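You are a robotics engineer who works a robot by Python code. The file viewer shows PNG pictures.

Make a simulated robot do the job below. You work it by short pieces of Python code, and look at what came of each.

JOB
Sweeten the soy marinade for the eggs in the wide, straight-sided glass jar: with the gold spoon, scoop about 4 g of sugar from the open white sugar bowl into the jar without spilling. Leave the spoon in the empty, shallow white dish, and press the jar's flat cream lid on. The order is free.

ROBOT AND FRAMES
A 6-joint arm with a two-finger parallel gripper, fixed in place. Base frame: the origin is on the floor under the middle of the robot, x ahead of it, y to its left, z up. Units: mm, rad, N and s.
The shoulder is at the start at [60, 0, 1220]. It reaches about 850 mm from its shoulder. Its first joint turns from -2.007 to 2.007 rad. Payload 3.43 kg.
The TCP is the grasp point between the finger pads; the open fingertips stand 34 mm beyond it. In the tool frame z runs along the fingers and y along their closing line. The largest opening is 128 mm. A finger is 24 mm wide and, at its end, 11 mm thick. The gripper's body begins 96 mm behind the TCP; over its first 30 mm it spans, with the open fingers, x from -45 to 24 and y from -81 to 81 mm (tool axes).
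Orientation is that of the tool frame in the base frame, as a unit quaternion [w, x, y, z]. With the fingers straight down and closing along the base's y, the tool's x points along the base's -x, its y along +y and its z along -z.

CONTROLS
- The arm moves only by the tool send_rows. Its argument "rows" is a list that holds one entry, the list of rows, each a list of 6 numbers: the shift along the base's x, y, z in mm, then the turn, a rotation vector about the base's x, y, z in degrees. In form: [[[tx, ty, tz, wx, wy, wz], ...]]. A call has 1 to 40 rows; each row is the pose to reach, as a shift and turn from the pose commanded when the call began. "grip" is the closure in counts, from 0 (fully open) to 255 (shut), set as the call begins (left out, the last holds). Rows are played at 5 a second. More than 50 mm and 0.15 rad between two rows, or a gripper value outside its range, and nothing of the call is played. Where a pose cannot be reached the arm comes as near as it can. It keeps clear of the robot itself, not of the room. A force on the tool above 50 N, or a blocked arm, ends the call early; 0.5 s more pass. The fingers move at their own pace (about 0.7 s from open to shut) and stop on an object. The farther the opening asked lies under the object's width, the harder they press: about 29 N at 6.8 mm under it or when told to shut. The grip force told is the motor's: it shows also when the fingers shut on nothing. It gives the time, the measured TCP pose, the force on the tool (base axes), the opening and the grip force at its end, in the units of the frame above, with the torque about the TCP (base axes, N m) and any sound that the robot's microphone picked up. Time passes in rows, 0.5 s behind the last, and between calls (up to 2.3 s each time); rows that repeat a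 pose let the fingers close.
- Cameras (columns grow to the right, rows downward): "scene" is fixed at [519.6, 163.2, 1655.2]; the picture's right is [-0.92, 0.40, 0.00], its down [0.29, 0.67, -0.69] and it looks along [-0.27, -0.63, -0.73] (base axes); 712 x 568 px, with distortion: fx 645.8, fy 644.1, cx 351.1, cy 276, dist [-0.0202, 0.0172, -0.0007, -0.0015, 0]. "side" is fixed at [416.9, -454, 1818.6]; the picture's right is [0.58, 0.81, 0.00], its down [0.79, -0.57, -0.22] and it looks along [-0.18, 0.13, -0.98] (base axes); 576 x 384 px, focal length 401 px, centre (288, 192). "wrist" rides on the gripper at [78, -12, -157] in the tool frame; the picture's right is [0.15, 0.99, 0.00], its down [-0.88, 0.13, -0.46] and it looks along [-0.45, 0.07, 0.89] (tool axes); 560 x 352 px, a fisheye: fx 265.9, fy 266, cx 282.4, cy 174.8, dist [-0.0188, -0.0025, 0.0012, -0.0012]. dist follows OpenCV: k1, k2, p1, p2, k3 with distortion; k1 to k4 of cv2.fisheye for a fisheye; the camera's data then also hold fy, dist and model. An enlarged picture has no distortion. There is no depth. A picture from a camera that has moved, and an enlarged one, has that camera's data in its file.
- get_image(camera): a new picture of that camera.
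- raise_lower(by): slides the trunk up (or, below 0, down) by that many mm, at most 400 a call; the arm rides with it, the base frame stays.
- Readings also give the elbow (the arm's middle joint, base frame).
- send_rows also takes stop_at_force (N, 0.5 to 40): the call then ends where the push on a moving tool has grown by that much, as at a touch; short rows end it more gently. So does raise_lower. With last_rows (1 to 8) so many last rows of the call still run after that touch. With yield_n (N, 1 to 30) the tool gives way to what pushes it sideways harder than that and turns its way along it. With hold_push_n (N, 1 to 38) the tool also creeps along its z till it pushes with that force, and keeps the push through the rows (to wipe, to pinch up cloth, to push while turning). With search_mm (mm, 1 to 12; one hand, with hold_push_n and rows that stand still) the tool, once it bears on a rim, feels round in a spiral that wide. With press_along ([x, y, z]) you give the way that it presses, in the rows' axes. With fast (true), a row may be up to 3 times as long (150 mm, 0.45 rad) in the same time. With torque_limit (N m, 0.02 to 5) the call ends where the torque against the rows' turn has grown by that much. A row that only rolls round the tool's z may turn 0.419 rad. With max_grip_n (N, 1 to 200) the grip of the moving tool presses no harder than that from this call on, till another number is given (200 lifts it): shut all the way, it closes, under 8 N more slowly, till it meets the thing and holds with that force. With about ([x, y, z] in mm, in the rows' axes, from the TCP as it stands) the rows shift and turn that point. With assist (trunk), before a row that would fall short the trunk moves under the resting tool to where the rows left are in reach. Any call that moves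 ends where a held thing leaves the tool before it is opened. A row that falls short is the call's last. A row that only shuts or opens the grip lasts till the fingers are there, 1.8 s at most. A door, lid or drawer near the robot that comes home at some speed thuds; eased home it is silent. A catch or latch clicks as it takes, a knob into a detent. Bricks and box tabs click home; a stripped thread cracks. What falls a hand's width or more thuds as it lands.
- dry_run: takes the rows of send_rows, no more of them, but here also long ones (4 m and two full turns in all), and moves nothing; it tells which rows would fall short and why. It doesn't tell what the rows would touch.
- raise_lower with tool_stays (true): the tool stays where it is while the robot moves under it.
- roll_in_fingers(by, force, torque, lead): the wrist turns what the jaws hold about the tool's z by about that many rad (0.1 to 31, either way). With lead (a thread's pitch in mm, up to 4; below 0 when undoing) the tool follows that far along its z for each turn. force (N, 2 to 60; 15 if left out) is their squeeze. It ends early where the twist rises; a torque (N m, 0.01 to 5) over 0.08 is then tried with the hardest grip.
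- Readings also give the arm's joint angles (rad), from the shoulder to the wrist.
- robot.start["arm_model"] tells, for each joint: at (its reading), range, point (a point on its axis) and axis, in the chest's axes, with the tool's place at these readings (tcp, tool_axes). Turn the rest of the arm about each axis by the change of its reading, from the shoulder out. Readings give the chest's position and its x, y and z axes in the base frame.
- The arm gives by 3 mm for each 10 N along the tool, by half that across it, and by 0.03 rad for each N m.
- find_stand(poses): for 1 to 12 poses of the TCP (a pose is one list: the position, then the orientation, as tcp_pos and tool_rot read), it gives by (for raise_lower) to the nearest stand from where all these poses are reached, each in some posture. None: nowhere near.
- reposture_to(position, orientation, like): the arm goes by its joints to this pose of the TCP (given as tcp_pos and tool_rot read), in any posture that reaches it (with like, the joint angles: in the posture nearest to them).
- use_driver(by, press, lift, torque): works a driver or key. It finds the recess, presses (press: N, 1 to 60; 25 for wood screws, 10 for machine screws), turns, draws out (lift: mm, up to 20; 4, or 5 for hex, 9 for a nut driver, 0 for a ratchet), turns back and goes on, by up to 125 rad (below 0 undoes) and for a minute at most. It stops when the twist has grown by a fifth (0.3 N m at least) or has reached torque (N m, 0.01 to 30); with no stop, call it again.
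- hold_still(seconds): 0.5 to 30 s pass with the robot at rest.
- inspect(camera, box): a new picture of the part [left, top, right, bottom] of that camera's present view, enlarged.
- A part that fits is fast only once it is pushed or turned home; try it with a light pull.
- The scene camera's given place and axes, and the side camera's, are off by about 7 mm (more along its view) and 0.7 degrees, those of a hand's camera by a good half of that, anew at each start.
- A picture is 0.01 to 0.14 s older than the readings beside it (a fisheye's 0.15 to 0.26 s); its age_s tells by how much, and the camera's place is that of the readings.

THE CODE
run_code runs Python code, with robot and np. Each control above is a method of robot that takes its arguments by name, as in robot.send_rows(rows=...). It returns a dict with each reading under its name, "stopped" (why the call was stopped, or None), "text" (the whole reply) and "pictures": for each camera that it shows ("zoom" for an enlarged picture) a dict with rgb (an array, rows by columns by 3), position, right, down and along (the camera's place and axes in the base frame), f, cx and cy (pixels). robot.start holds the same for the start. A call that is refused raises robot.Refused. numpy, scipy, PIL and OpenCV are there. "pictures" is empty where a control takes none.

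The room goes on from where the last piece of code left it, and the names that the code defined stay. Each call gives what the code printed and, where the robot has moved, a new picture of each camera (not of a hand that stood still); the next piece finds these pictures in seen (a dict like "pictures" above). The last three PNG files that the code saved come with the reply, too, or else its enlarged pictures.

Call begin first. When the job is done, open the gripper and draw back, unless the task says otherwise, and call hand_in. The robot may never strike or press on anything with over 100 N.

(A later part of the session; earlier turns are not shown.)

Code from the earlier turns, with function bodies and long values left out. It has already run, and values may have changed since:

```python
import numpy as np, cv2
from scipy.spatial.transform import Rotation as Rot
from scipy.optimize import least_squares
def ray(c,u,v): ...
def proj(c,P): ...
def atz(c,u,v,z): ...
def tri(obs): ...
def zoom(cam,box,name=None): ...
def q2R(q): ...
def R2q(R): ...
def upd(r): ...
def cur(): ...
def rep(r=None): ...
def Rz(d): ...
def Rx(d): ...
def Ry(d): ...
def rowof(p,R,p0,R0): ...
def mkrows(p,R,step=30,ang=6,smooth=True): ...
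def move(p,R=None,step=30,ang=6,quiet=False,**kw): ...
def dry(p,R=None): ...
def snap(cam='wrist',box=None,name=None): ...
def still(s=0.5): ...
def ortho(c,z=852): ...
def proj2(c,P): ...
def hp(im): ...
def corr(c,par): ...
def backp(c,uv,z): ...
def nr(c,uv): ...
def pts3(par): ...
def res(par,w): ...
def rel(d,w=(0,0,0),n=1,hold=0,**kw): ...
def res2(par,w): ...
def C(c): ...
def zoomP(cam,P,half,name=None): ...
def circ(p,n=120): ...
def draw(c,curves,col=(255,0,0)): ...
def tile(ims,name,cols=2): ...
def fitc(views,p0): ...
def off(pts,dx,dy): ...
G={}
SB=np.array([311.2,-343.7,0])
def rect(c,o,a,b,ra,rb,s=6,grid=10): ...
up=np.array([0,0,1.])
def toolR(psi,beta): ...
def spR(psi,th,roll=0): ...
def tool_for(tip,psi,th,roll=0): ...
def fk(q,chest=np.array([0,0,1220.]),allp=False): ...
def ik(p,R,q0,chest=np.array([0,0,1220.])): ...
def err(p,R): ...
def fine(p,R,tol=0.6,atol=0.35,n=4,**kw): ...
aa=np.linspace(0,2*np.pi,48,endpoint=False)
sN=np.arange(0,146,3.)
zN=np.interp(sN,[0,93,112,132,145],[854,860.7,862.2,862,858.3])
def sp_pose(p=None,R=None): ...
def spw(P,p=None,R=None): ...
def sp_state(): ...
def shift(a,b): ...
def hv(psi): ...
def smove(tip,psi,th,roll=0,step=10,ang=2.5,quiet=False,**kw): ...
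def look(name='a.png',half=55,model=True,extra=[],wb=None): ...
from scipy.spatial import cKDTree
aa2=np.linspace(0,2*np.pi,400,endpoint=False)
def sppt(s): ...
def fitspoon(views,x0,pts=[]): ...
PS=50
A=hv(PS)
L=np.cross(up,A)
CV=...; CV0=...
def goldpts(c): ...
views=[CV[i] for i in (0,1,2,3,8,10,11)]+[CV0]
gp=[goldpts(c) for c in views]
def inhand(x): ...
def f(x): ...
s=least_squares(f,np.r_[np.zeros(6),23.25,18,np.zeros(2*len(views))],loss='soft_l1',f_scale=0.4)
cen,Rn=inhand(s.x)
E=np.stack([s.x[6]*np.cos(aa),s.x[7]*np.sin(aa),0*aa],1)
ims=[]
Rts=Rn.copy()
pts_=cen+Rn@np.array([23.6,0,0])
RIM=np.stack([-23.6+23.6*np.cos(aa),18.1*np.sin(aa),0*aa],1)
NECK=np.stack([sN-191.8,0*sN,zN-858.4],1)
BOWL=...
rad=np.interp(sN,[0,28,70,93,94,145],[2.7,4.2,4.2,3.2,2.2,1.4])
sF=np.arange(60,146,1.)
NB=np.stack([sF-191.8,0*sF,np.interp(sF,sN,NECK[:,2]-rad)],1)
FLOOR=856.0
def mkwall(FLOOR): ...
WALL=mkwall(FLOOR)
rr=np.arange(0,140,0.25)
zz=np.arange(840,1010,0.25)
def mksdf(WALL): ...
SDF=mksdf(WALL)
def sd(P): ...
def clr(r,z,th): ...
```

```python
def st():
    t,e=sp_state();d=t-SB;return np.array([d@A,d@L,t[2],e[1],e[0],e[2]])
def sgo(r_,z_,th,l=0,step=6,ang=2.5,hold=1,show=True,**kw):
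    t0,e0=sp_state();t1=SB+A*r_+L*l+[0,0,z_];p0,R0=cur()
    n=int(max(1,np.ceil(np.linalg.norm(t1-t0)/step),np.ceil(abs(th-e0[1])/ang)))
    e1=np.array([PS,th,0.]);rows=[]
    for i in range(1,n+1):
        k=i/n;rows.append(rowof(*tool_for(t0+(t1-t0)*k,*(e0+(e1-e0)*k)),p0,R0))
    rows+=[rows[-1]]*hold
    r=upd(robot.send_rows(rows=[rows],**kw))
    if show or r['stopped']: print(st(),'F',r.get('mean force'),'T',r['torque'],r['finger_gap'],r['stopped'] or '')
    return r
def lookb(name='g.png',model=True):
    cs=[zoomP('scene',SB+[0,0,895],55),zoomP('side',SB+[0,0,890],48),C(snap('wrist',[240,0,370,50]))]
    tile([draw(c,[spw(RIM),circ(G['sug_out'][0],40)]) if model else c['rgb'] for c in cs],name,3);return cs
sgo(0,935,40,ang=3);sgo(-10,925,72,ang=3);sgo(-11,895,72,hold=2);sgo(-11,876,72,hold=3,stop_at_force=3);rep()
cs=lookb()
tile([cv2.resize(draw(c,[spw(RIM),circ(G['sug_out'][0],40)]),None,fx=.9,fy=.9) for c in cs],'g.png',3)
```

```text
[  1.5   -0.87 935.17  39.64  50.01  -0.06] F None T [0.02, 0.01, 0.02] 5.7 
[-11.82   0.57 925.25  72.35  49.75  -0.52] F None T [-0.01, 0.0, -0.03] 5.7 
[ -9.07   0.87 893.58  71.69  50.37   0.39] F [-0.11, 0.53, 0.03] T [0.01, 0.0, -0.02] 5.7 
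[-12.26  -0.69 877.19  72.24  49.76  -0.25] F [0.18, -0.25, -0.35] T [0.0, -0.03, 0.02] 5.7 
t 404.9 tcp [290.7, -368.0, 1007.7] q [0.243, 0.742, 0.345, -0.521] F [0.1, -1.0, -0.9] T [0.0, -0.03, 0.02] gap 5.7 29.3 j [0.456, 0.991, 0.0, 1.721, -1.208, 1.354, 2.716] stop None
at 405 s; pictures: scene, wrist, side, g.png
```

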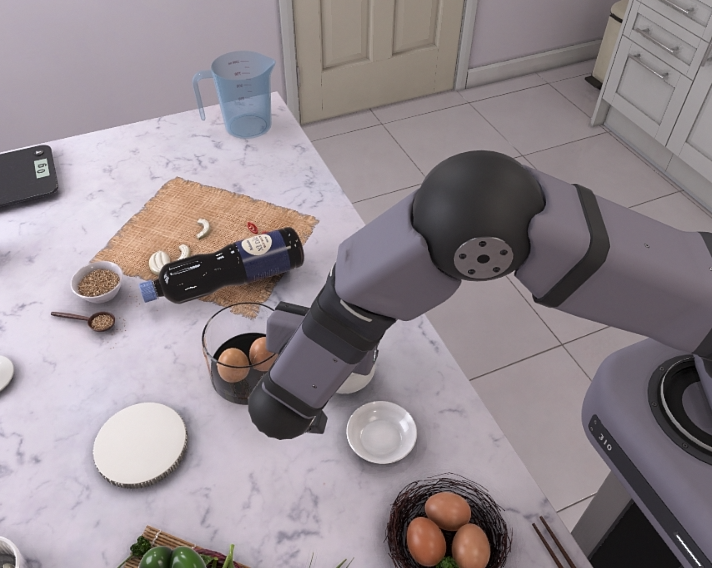

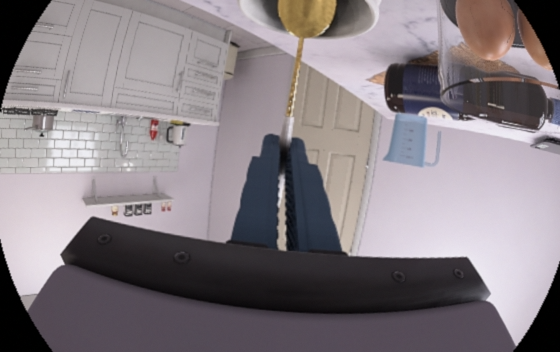

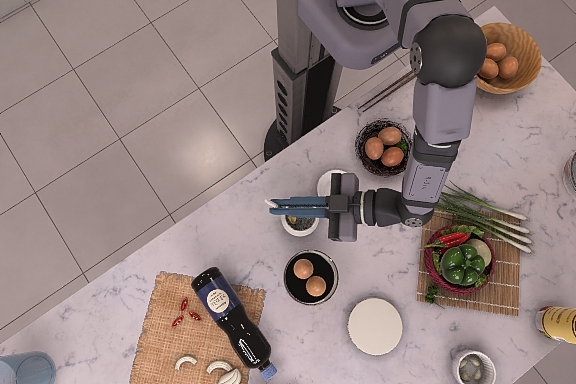

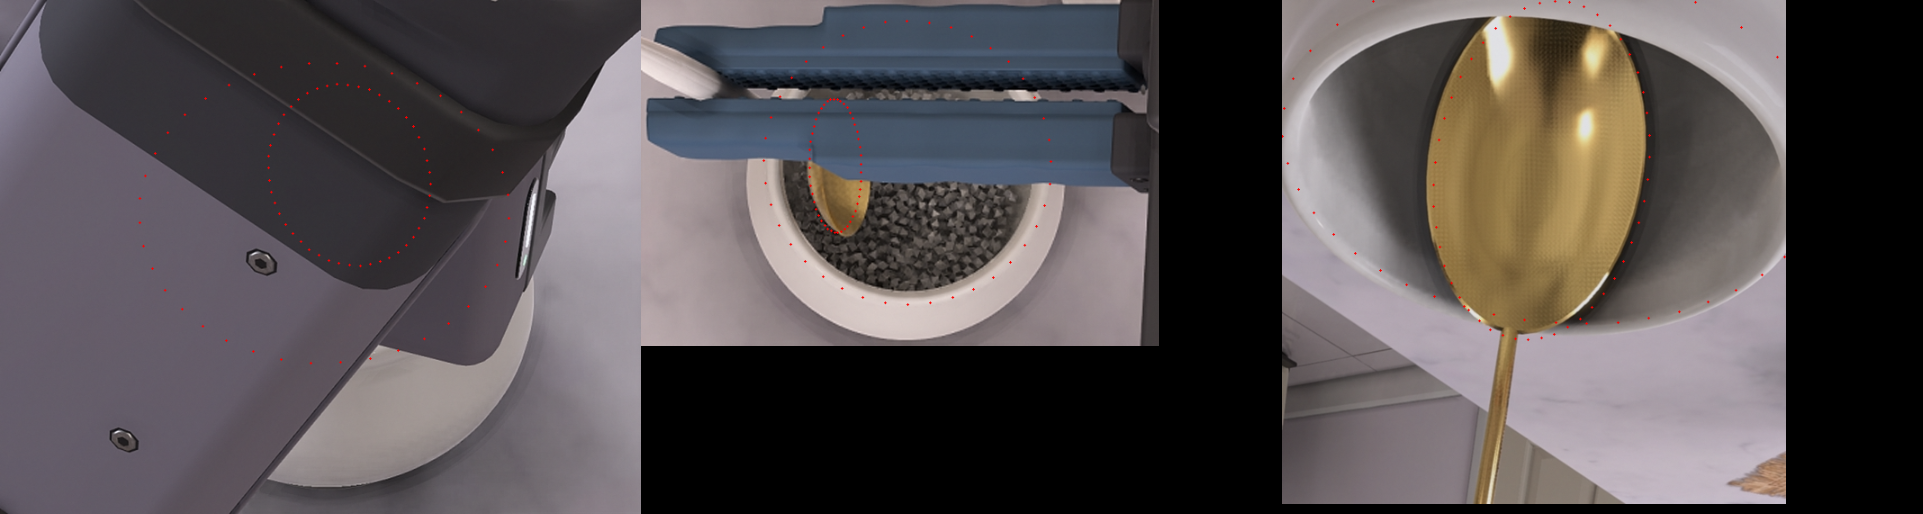

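```python
VC=[np.array(cur()[0]),cur()[1]]
VC[0]=VC[0]+A*0.6+L*0.4-up*0.6
def vsend(poses,hold=2,gain=0.25,**kw):
    rows=[rowof(p,R,VC[0],VC[1]) for p,R in poses];rows+=[rows[-1]]*hold
    r=upd(robot.send_rows(rows=[rows],**kw));p,R=cur()
    if r['stopped']: VC[0],VC[1]=p,R
    else:
        pt,Rt=poses[-1];VC[0]=pt+gain*(p-pt);VC[1]=Rot.from_rotvec(gain*Rot.from_matrix(R@Rt.T).as_rotvec()).as_matrix()@Rt
    return r
def vsp():
    t,Rs=sp_pose(VC[0],VC[1]);return t,Rot.from_matrix(Rs).as_euler('ZYX',degrees=True)
def vs_to(t1,e1,step=6,ang=2.5,hold=2,**kw):
    t0,e0=vsp();e1=np.array(e1,float);t1=np.array(t1,float)
    n=int(max(1,np.ceil(np.linalg.norm(t1-t0)/step),np.ceil(np.abs(e1-e0).max()/ang)))
    return vsend([tool_for(t0+(t1-t0)*i/n,*(e0+(e1-e0)*i/n)) for i in range(1,n+1)],hold,**kw)
def sgo(r_,z_,th,l=0,roll=0,show=True,**kw):
    r=vs_to(SB+A*r_+L*l+[0,0,z_],[PS,th,roll],**kw)
    if show or r['stopped']: print(st(),'F',r.get('mean force'),'T',r['torque'],r['finger_gap'],r['stopped'] or '')
    return r
for z_ in (872,869,866,864,862,860.5,859,857.5,856):
    r=sgo(-11,z_,72,step=1.5,hold=5)
    if r['mean force'][2]>1.0: break
cs=lookb()
tile([cv2.resize(draw(c,[spw(RIM)]),None,fx=.9,fy=.9) for c in cs[1:]],'g.png',3)
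```

```text
[-10.91  -0.04 872.45  71.77  50.47   0.52] F [-0.2, -0.04, -0.13] T [0.04, 0.0, -0.01] 5.7 
[-10.69   0.02 868.95  71.77  50.47   0.52] F [0.06, -0.03, -0.38] T [0.01, -0.03, -0.04] 5.7 
[ -9.68   0.21 865.75  71.77  50.47   0.52] F [-0.04, 0.02, -0.25] T [0.0, -0.01, 0.0] 5.7 
[-11.96  -1.38 863.8   72.2   49.97   0.03] F [0.0, -0.24, -0.26] T [0.03, -0.02, -0.01] 5.7 
[-10.57  -0.59 863.59  72.21  50.04  -0.05] F [0.06, 0.11, 0.33] T [0.0, 0.03, 0.03] 5.7 
[-11.86  -0.76 861.09  72.21  50.04  -0.05] F [-0.05, 0.3, 0.47] T [0.06, -0.05, -0.02] 5.7 
[-10.86  -0.56 859.82  72.12  49.94  -0.18] F [0.19, 0.25, 1.44] T [0.07, -0.07, 0.0] 5.7
at 417 s; pictures: scene, wrist, side, g.png
```

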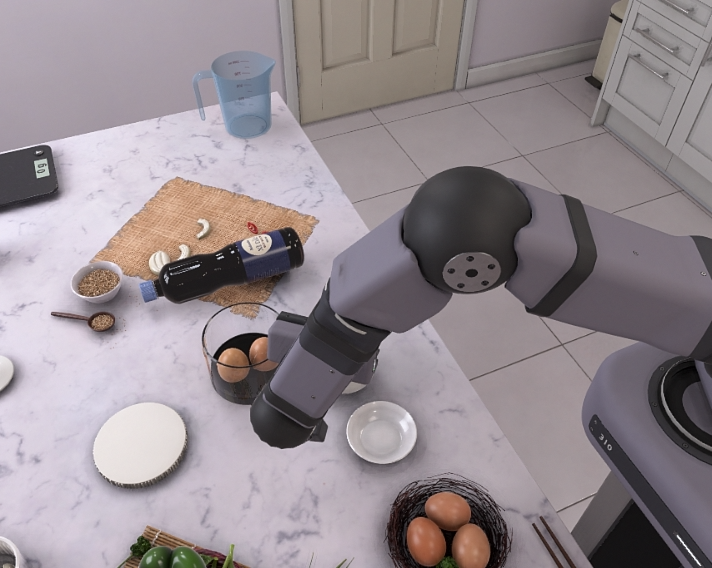

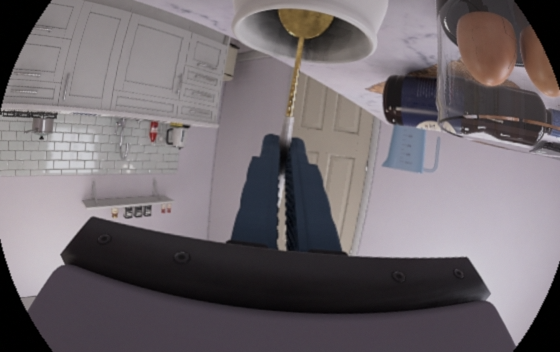

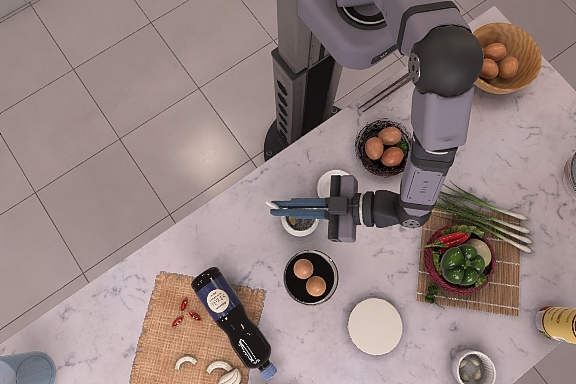

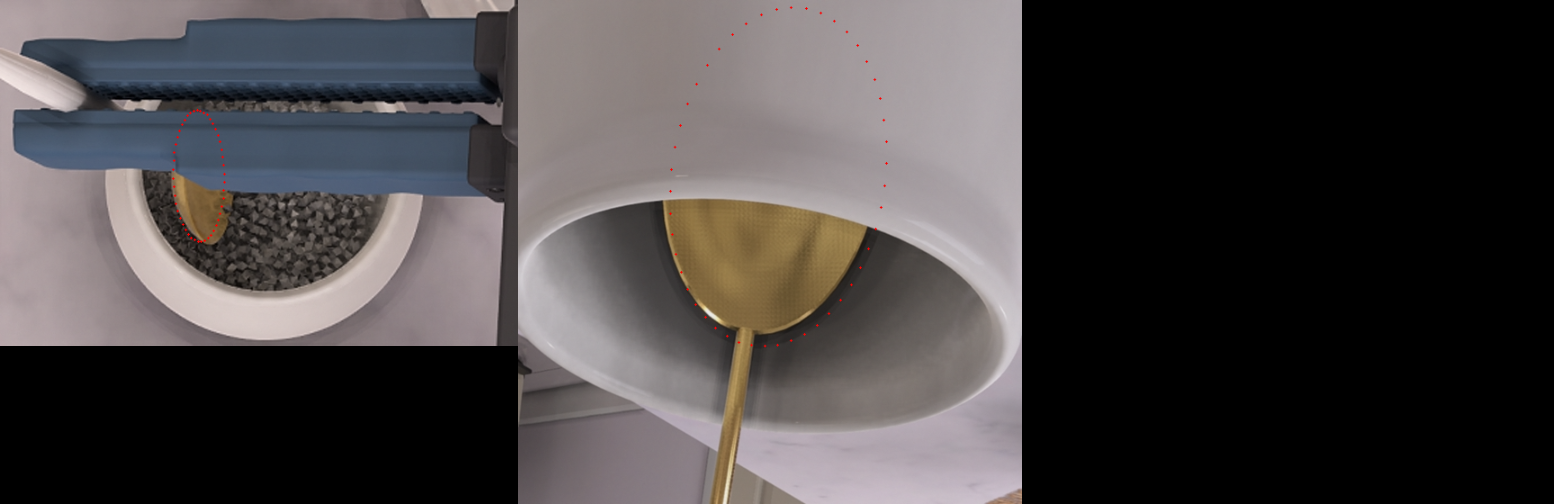

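```python
for r_,z_,th in [(-8,860.5,69),(-4,860.5,65),(0,860.5,61),(4,860.5,58),(8,860.5,55),(12,860.5,52),(16,860.5,49.5)]:
    r=sgo(r_,z_,th,step=2,ang=1.5,hold=5)
    if np.linalg.norm(r['mean force'])>3: break
cs=lookb(model=False)
tile([cv2.resize(draw(c,[spw(RIM)]),None,fx=.9,fy=.9) for c in cs],'g.png',3)
```

```text
[ -8.46  -1.39 860.22  68.95  49.18  -0.48] F [0.29, -0.08, 0.06] T [0.0, -0.01, 0.03] 5.7 
[ -3.25  -0.78 859.84  64.76  49.7   -0.13] F [-0.15, -0.05, -0.32] T [0.03, -0.02, -0.02] 5.7 
[ -0.28  -0.46 859.81  60.97  49.98   0.33] F [-0.28, -0.17, -0.33] T [0.0, -0.01, 0.03] 5.7 
[  4.83   1.97 860.13  58.07  49.83  -0.09] F [0.06, -0.16, -0.41] T [0.0, 0.02, 0.0] 5.7 
[  7.37   0.08 860.89  55.15  50.2    0.3 ] F [0.38, -0.14, -0.37] T [0.01, 0.01, 0.03] 5.7 
[ 10.54  -1.24 860.6   52.09  49.65  -0.29] F [0.21, -0.31, -0.16] T [0.0, 0.0, 0.02] 5.7 
[ 15.36  -0.12 860.2   49.48  50.1    0.11] F [-0.03, 0.28, -0.26] T [0.0, 0.02, 0.0] 5.7
at 432 s; pictures: scene, wrist, side, g.png
```

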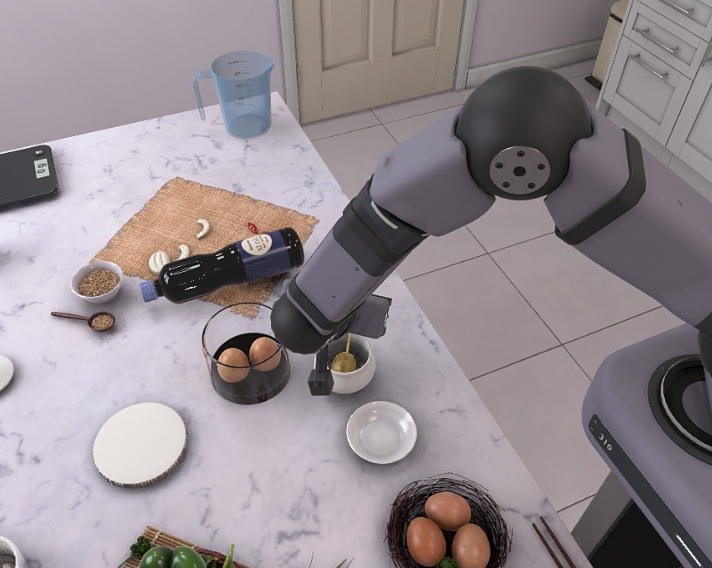

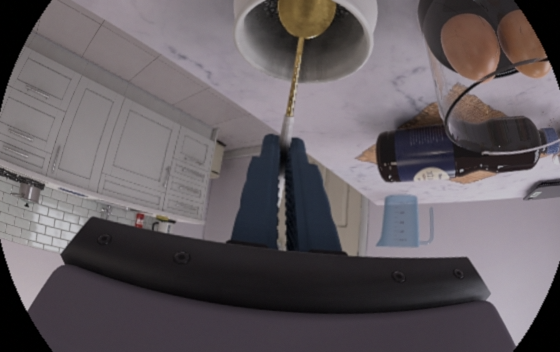

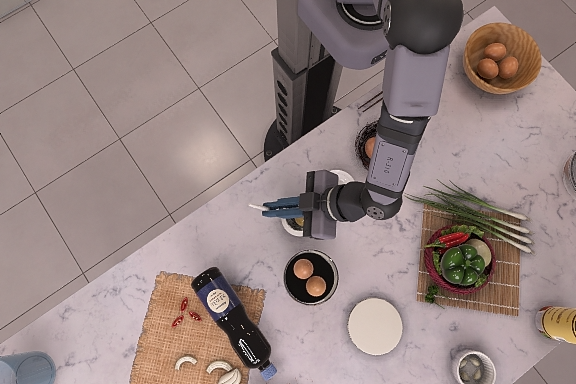

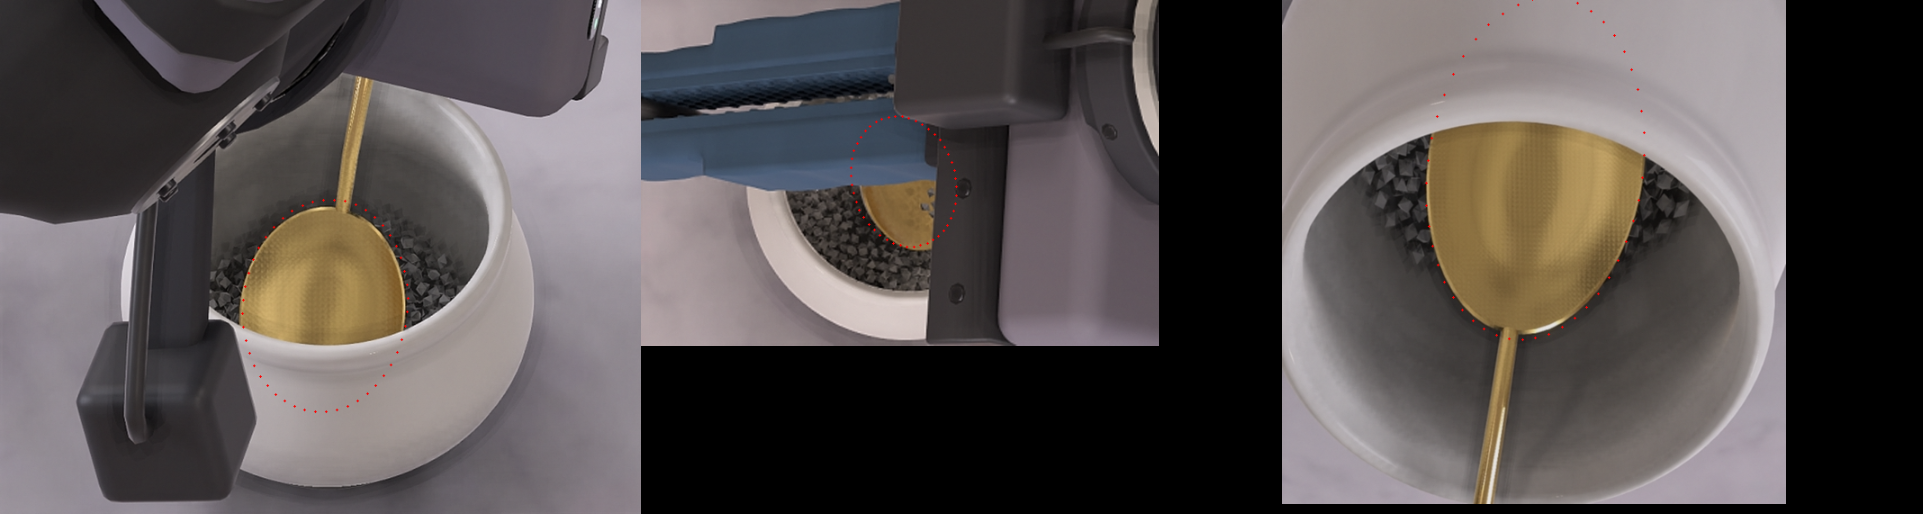

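```python
for r_,z_,th in [(20,861,46),(23.5,863,43),(27,866,39.5),(30,870,36),(33,875,32),(35,881,27.5)]:
    r=sgo(r_,z_,th,step=2,ang=1.5,hold=4)
    if np.linalg.norm(r['mean force'])>2: break
cs=lookb(model=False)
tile([cv2.resize(draw(c,[spw(RIM)]),None,fx=.9,fy=.9) for c in cs],'g.png',3)
```

```text
[ 21.28   0.82 861.05  45.85  50.26   0.26] F [-0.26, 0.04, -0.42] T [-0.02, -0.02, 0.02] 5.7 
[ 24.63  -0.35 863.2   42.9   50.13  -0.1 ] F [0.09, -0.03, -0.6] T [-0.01, 0.03, 0.0] 5.7 
[ 26.04  -0.45 865.54  39.66  50.2    0.01] F [0.29, -0.39, -0.55] T [-0.02, 0.03, -0.03] 5.7 
[ 30.78  -0.25 870.53  35.85  50.17  -0.18] F [0.13, 0.17, -0.48] T [0.06, 0.01, 0.0] 5.7 
[ 33.41   0.14 875.31  31.87  49.95  -0.13] F [-0.19, 0.26, -0.59] T [0.01, 0.01, 0.03] 5.7 
[ 35.92   1.01 880.64  27.33  49.88   0.08] F [-0.07, 0.14, -0.49] T [-0.05, -0.01, 0.01] 5.7
at 444 s; pictures: scene, wrist, side, g.png
```

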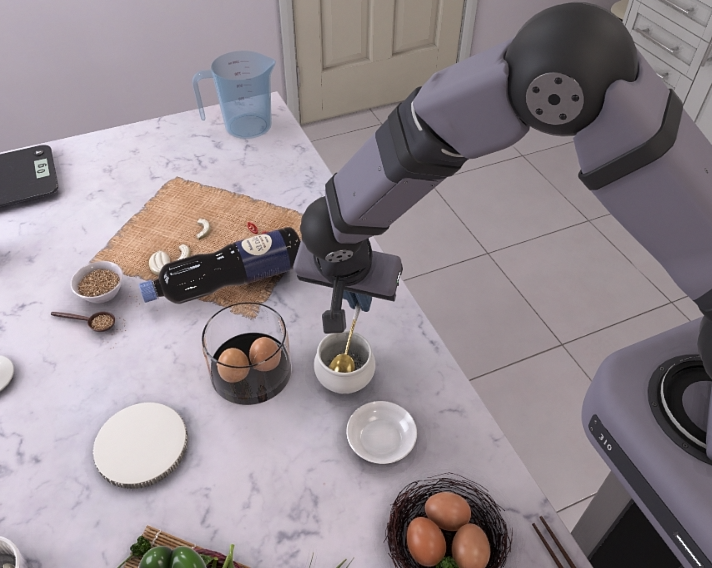

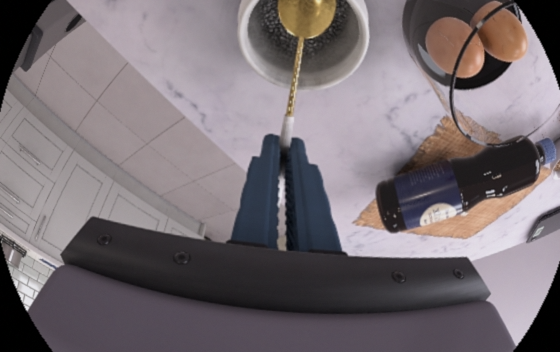

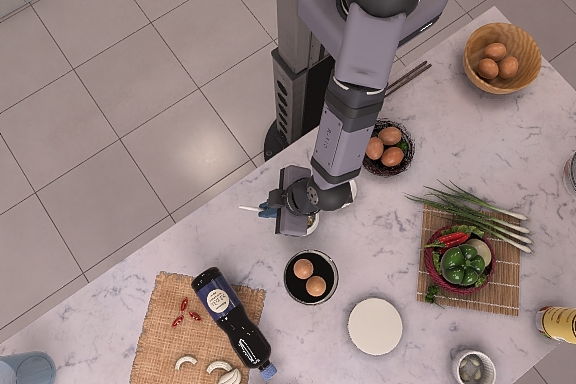

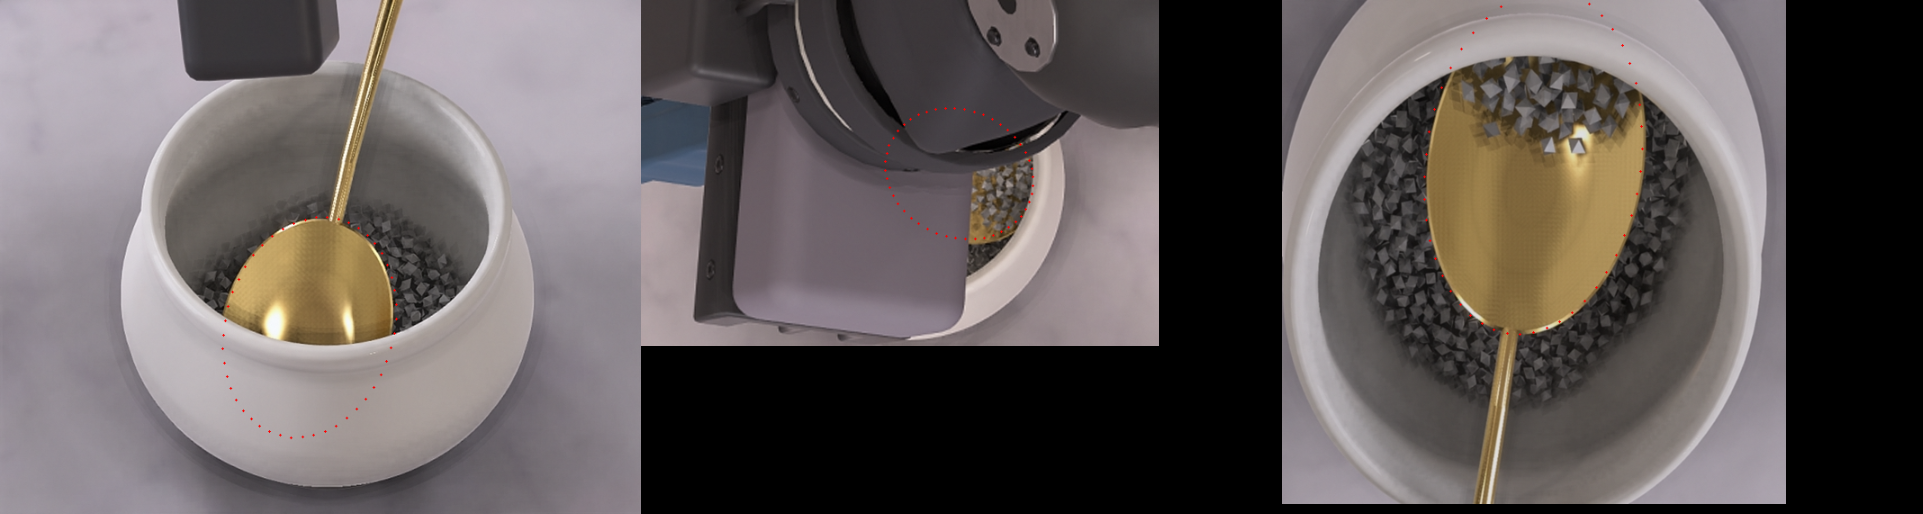

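```python
for r_,z_,th in [(35.5,887,23),(34.5,893,19),(32.5,899,15),(30.5,906,10),(29,913,4.5),(26,921,-2),(24,926,-4)]:
    r=sgo(r_,z_,th,step=2,ang=1.5,hold=2)
    if np.linalg.norm(r['force'])>3: break
def looks(name='g.png'):
    cen=spw(np.array([[-22.,0,0]]))[0]
    cs=[zoomP('scene',cen,32),C(snap('wrist',[250,0,360,20])),zoomP('side',cen,30)]
    tile([c['rgb'] for c in cs],name,3);return cs
still(1);cs=looks()
```

```text
[ 34.93   0.39 887.56  22.9   50.03   0.24] F [-0.18, 0.02, -0.54] T [-0.01, -0.01, 0.03] 5.7 
[ 34.31   0.93 894.66  19.03  49.89  -0.05] F [-0.04, 0.01, -0.45] T [0.0, 0.02, 0.02] 5.7 
[ 30.73  -0.67 898.86  15.26  49.89  -0.15] F [-0.2, 0.26, -0.42] T [0.02, -0.02, 0.01] 5.7 
[ 30.56  -0.04 905.98   9.96  49.92   0.06] F [-0.1, -0.15, -0.02] T [-0.04, 0.03, 0.0] 5.7 
[ 30.12   0.56 912.24   4.36  50.07  -0.15] F [0.12, 0.09, -0.46] T [-0.03, -0.01, 0.0] 5.7 
[ 26.79   0.08 920.55  -2.    49.96  -0.33] F [0.19, 0.04, -0.14] T [-0.02, -0.03, -0.02] 5.7 
[ 23.68   0.9  926.47  -3.89  50.12  -0.08] F [-0.01, 0.26, -0.44] T [0.01, 0.0, 0.01] 5.7
at 454 s; pictures: scene, wrist, side
```

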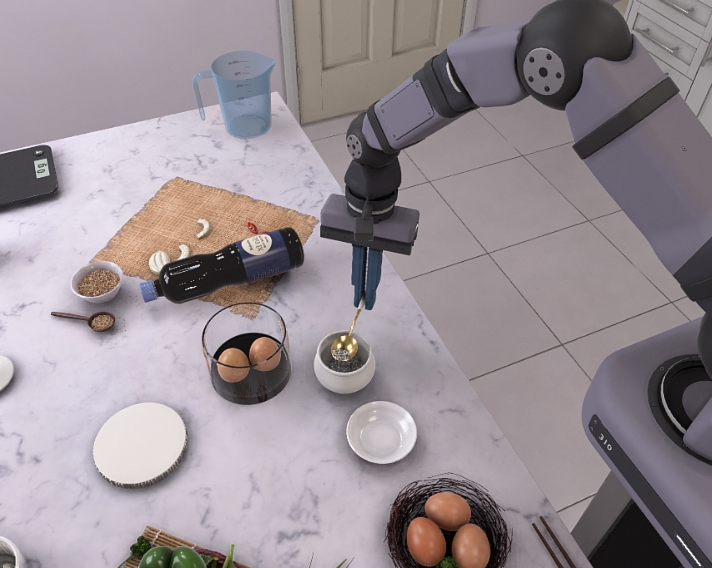

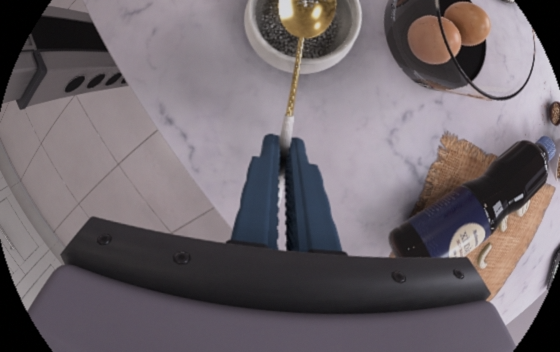

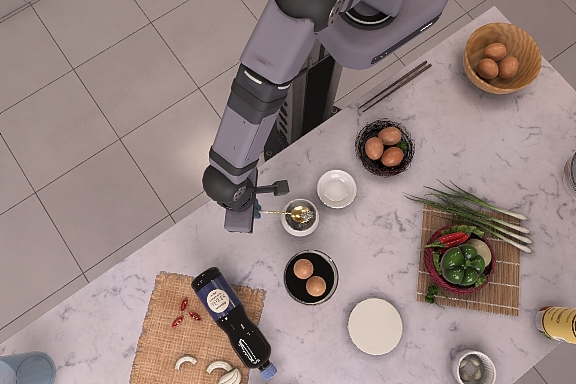

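```python
def looks(name='g.png'):
    cen=spw(np.array([[-22.,0,0]]))[0]
    cs=[zoomP('scene',cen,32),C(snap('wrist',[250,0,360,20])),zoomP('side',cen,30)]
    t,Rs=sp_pose()
    ims=[rect(c,t+Rs@[0,0,-2],Rs[:,0],Rs[:,1],(-50,3),(-21,21),12,grid=0) for c in cs]
    tile([cs[0]['rgb'][:,40:676],cs[1]['rgb'],cs[2]['rgb']]+ims,name,3);return cs
cs=looks()
```

```text
at 454 s; pictures: g.png
```

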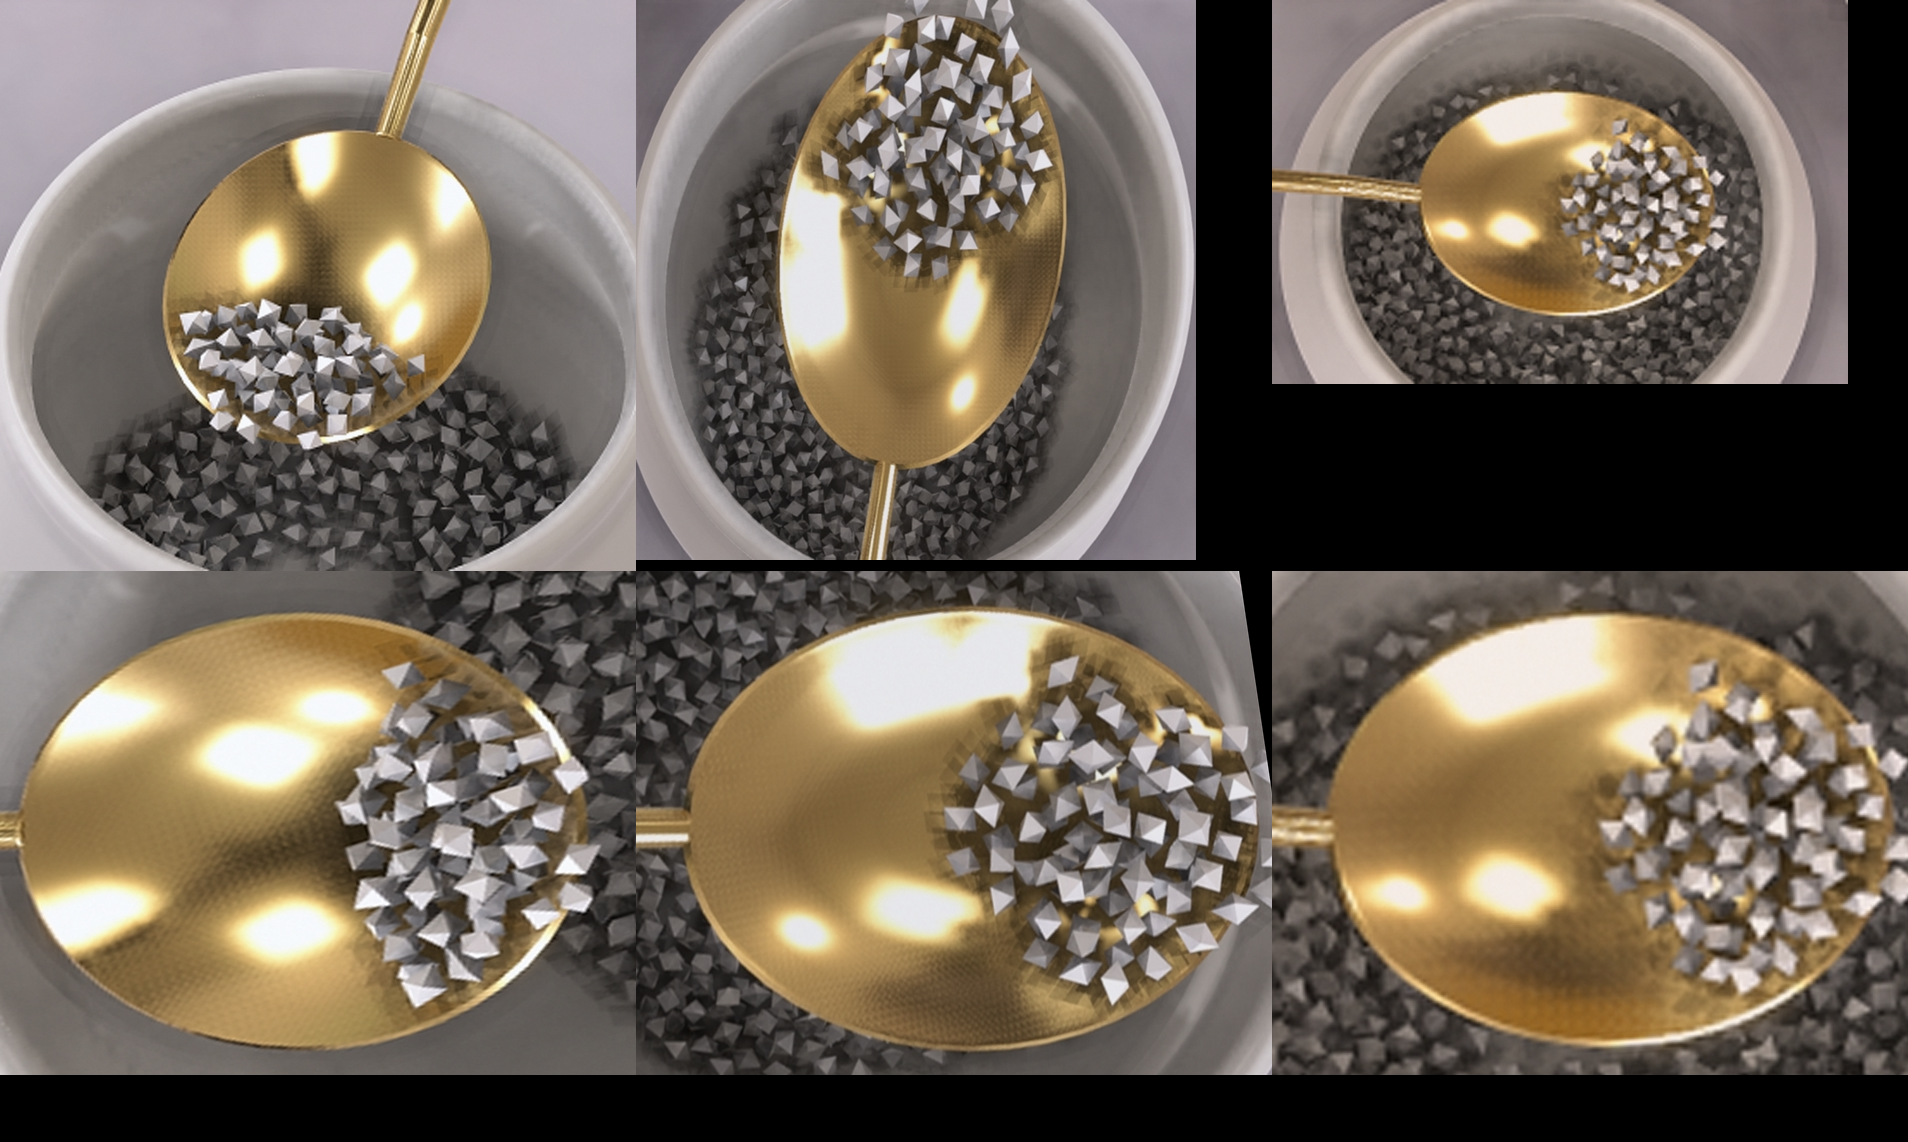

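```python
sgo(20,934,-8,step=2,ang=1.5)
sgo(18,946,-18,step=2,ang=1.5,hold=4)
cs_a=looks('a.png')
sgo(18,950,-26,step=2,ang=1.5,hold=4)
sgo(18,945,-8,step=2,ang=2,hold=4)
cs=looks('b.png')
```

```text
[ 19.82  -0.21 934.95  -8.14  49.98   0.35] F [0.58, 0.14, -0.09] T [-0.01, 0.01, 0.02] 5.7 
[ 17.89  -0.2  945.76 -17.73  50.1    0.08] F [-0.16, 0.01, -0.23] T [-0.04, -0.01, -0.01] 5.7 
[ 16.83  -0.63 948.95 -25.92  50.03  -0.11] F [-0.12, 0.14, -0.49] T [0.0, -0.01, 0.01] 5.7 
[ 17.67  -0.81 944.49  -8.16  49.91  -0.16] F [-0.17, 0.05, -0.35] T [0.0, 0.02, 0.0] 5.7
at 463 s; pictures: scene, wrist, side, a.png, b.png
```

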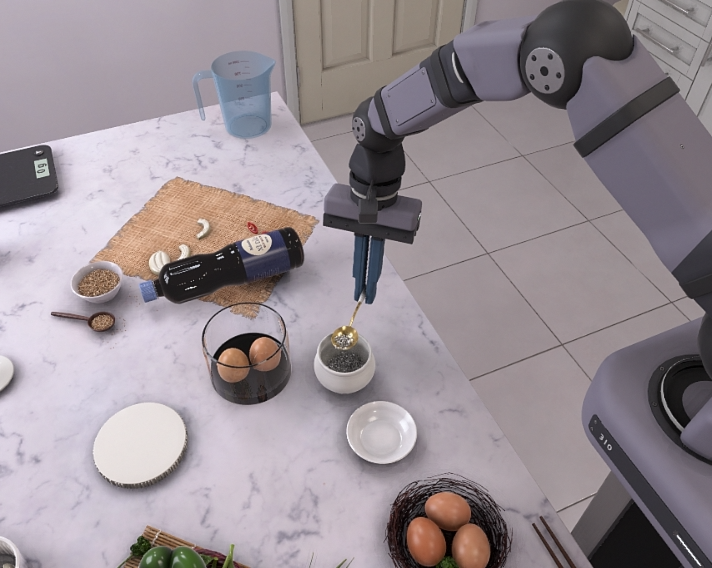

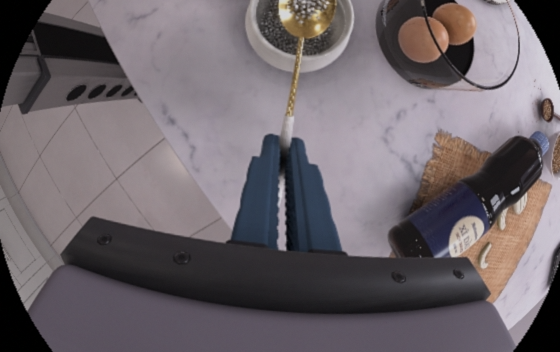

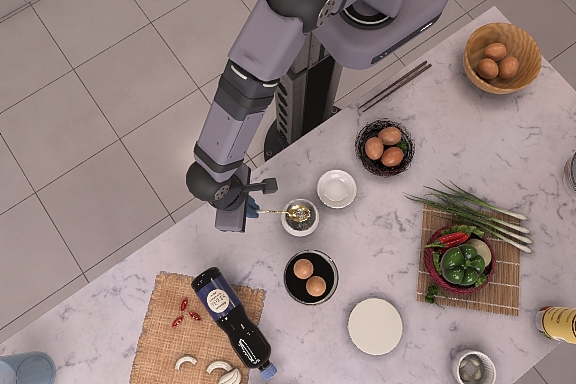

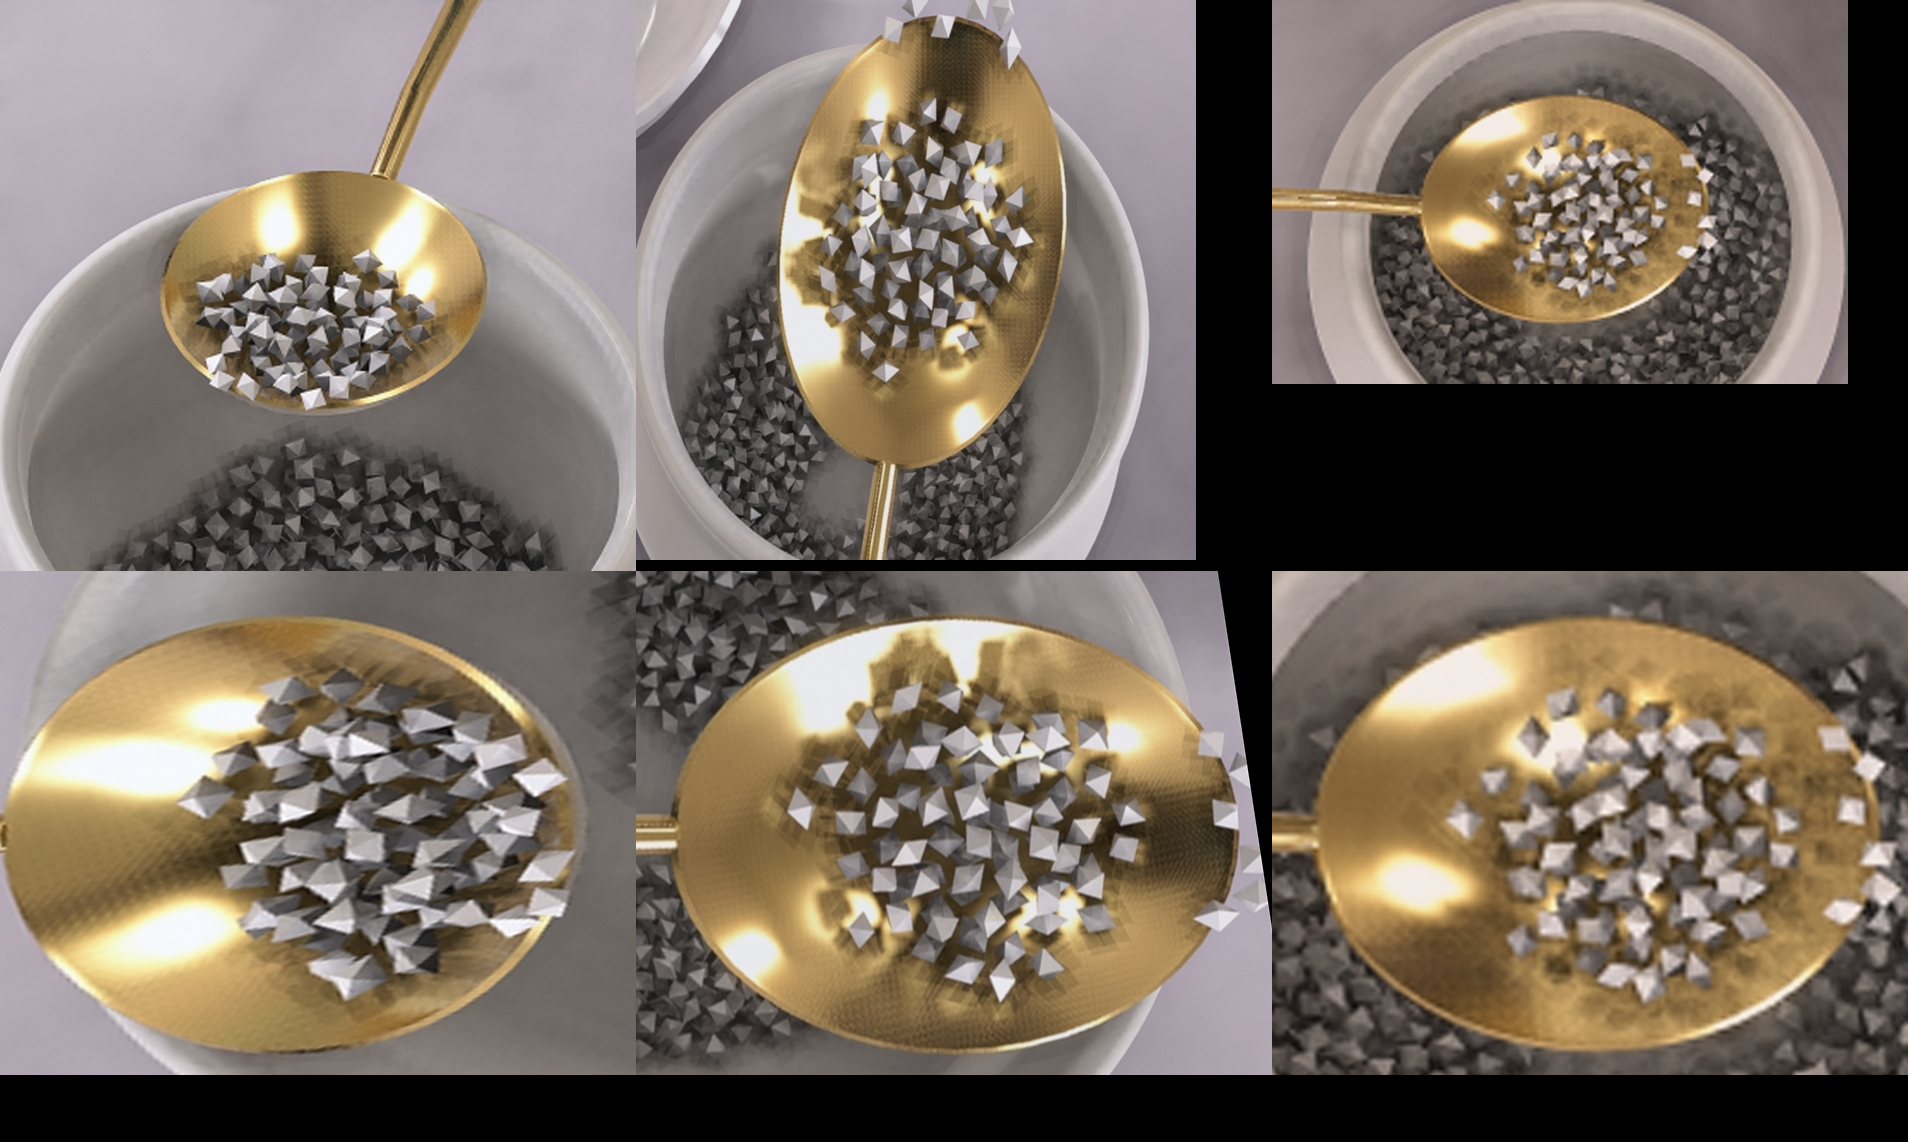

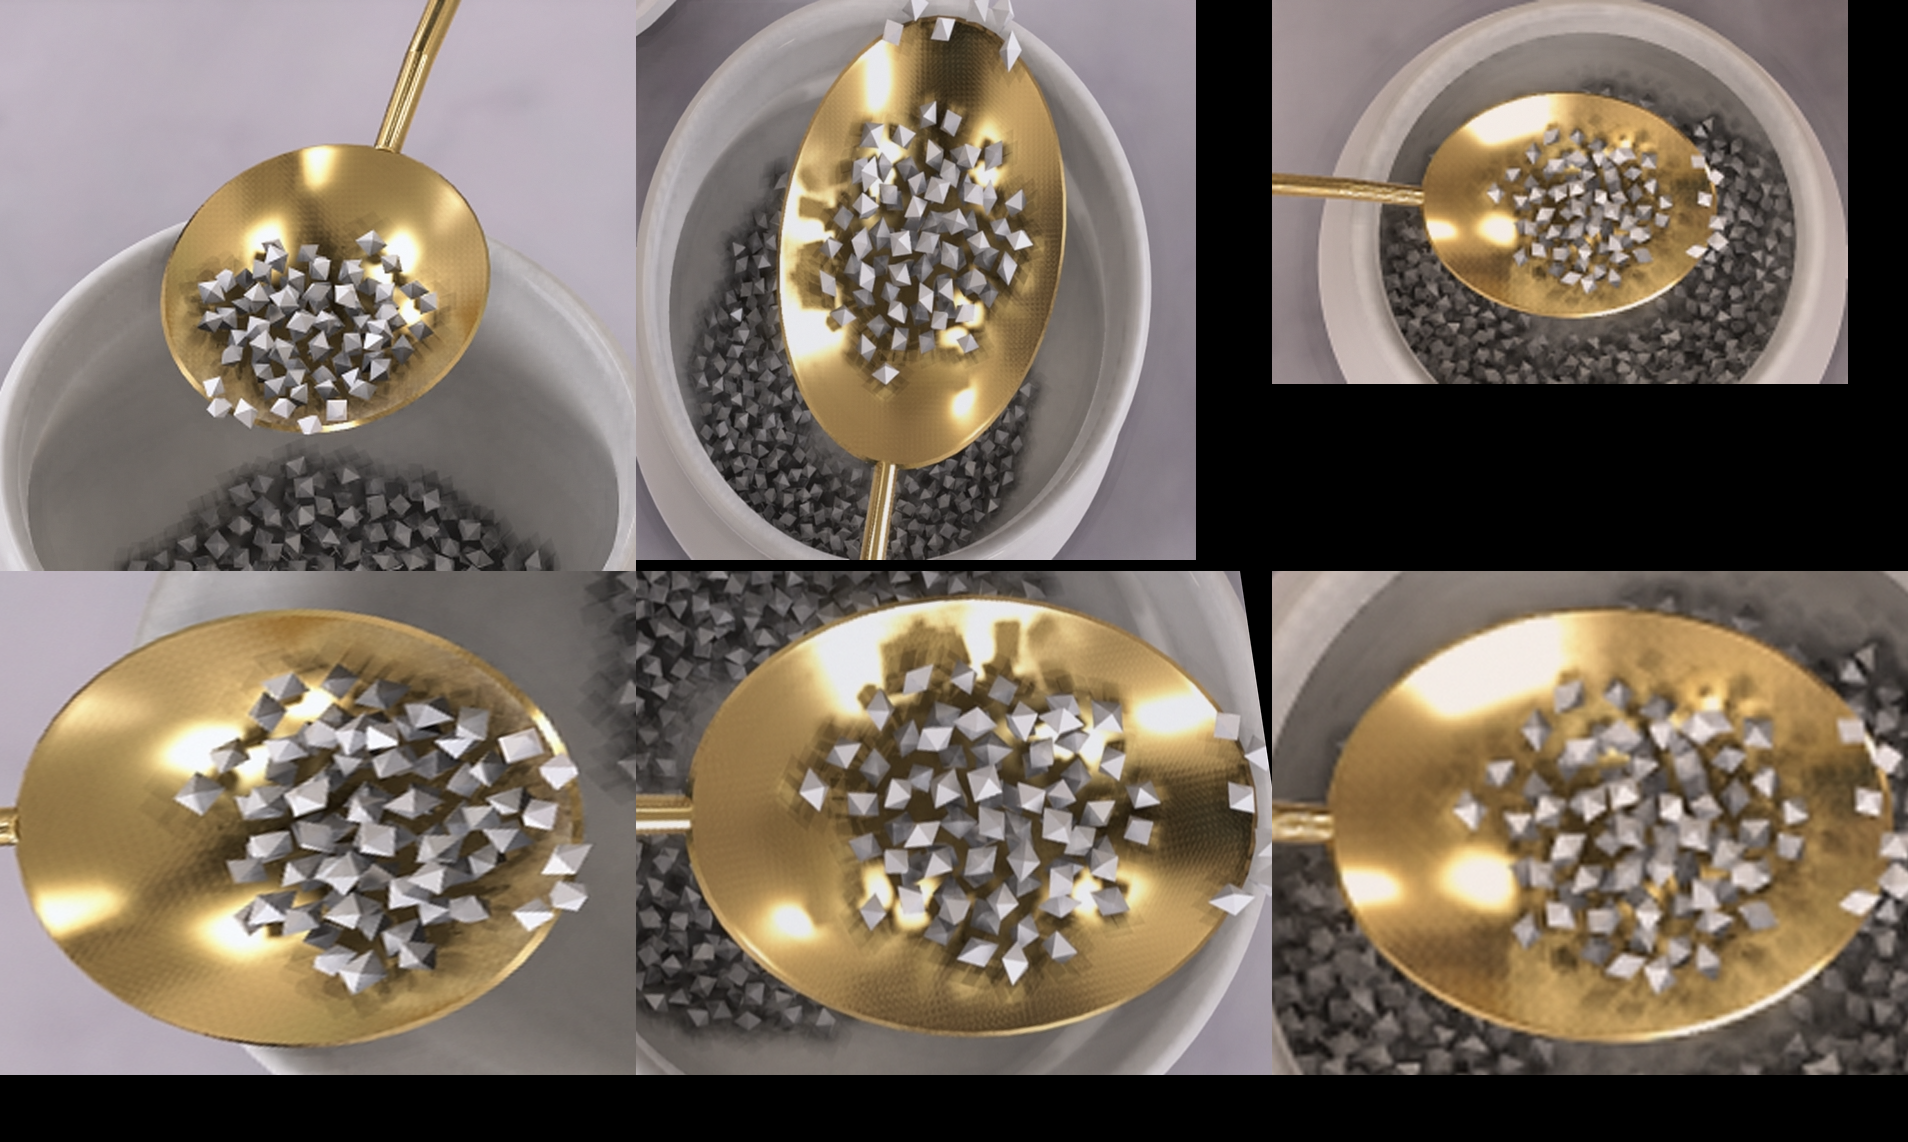

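```python
t,Rs=sp_pose()
cw=C(snap('wrist',[275,0,335,12]));cd=zoomP('side',spw(np.array([[-22.,0,0]]))[0],22);cc=zoomP('scene',spw(np.array([[-22.,0,0]]))[0],22)
def rs(c,zoff=-3,s=20): return rect(c,t+Rs@[0,0,zoff],Rs[:,0],Rs[:,1],(-44,4),(-19,19),s,grid=0)
tile([rs(cw),rs(cd),rs(cc),cv2.resize(cc['rgb'],None,fx=1.3,fy=1.3,interpolation=cv2.INTER_CUBIC)],'g.png',2)
```

```text
at 463 s; pictures: g.png
```

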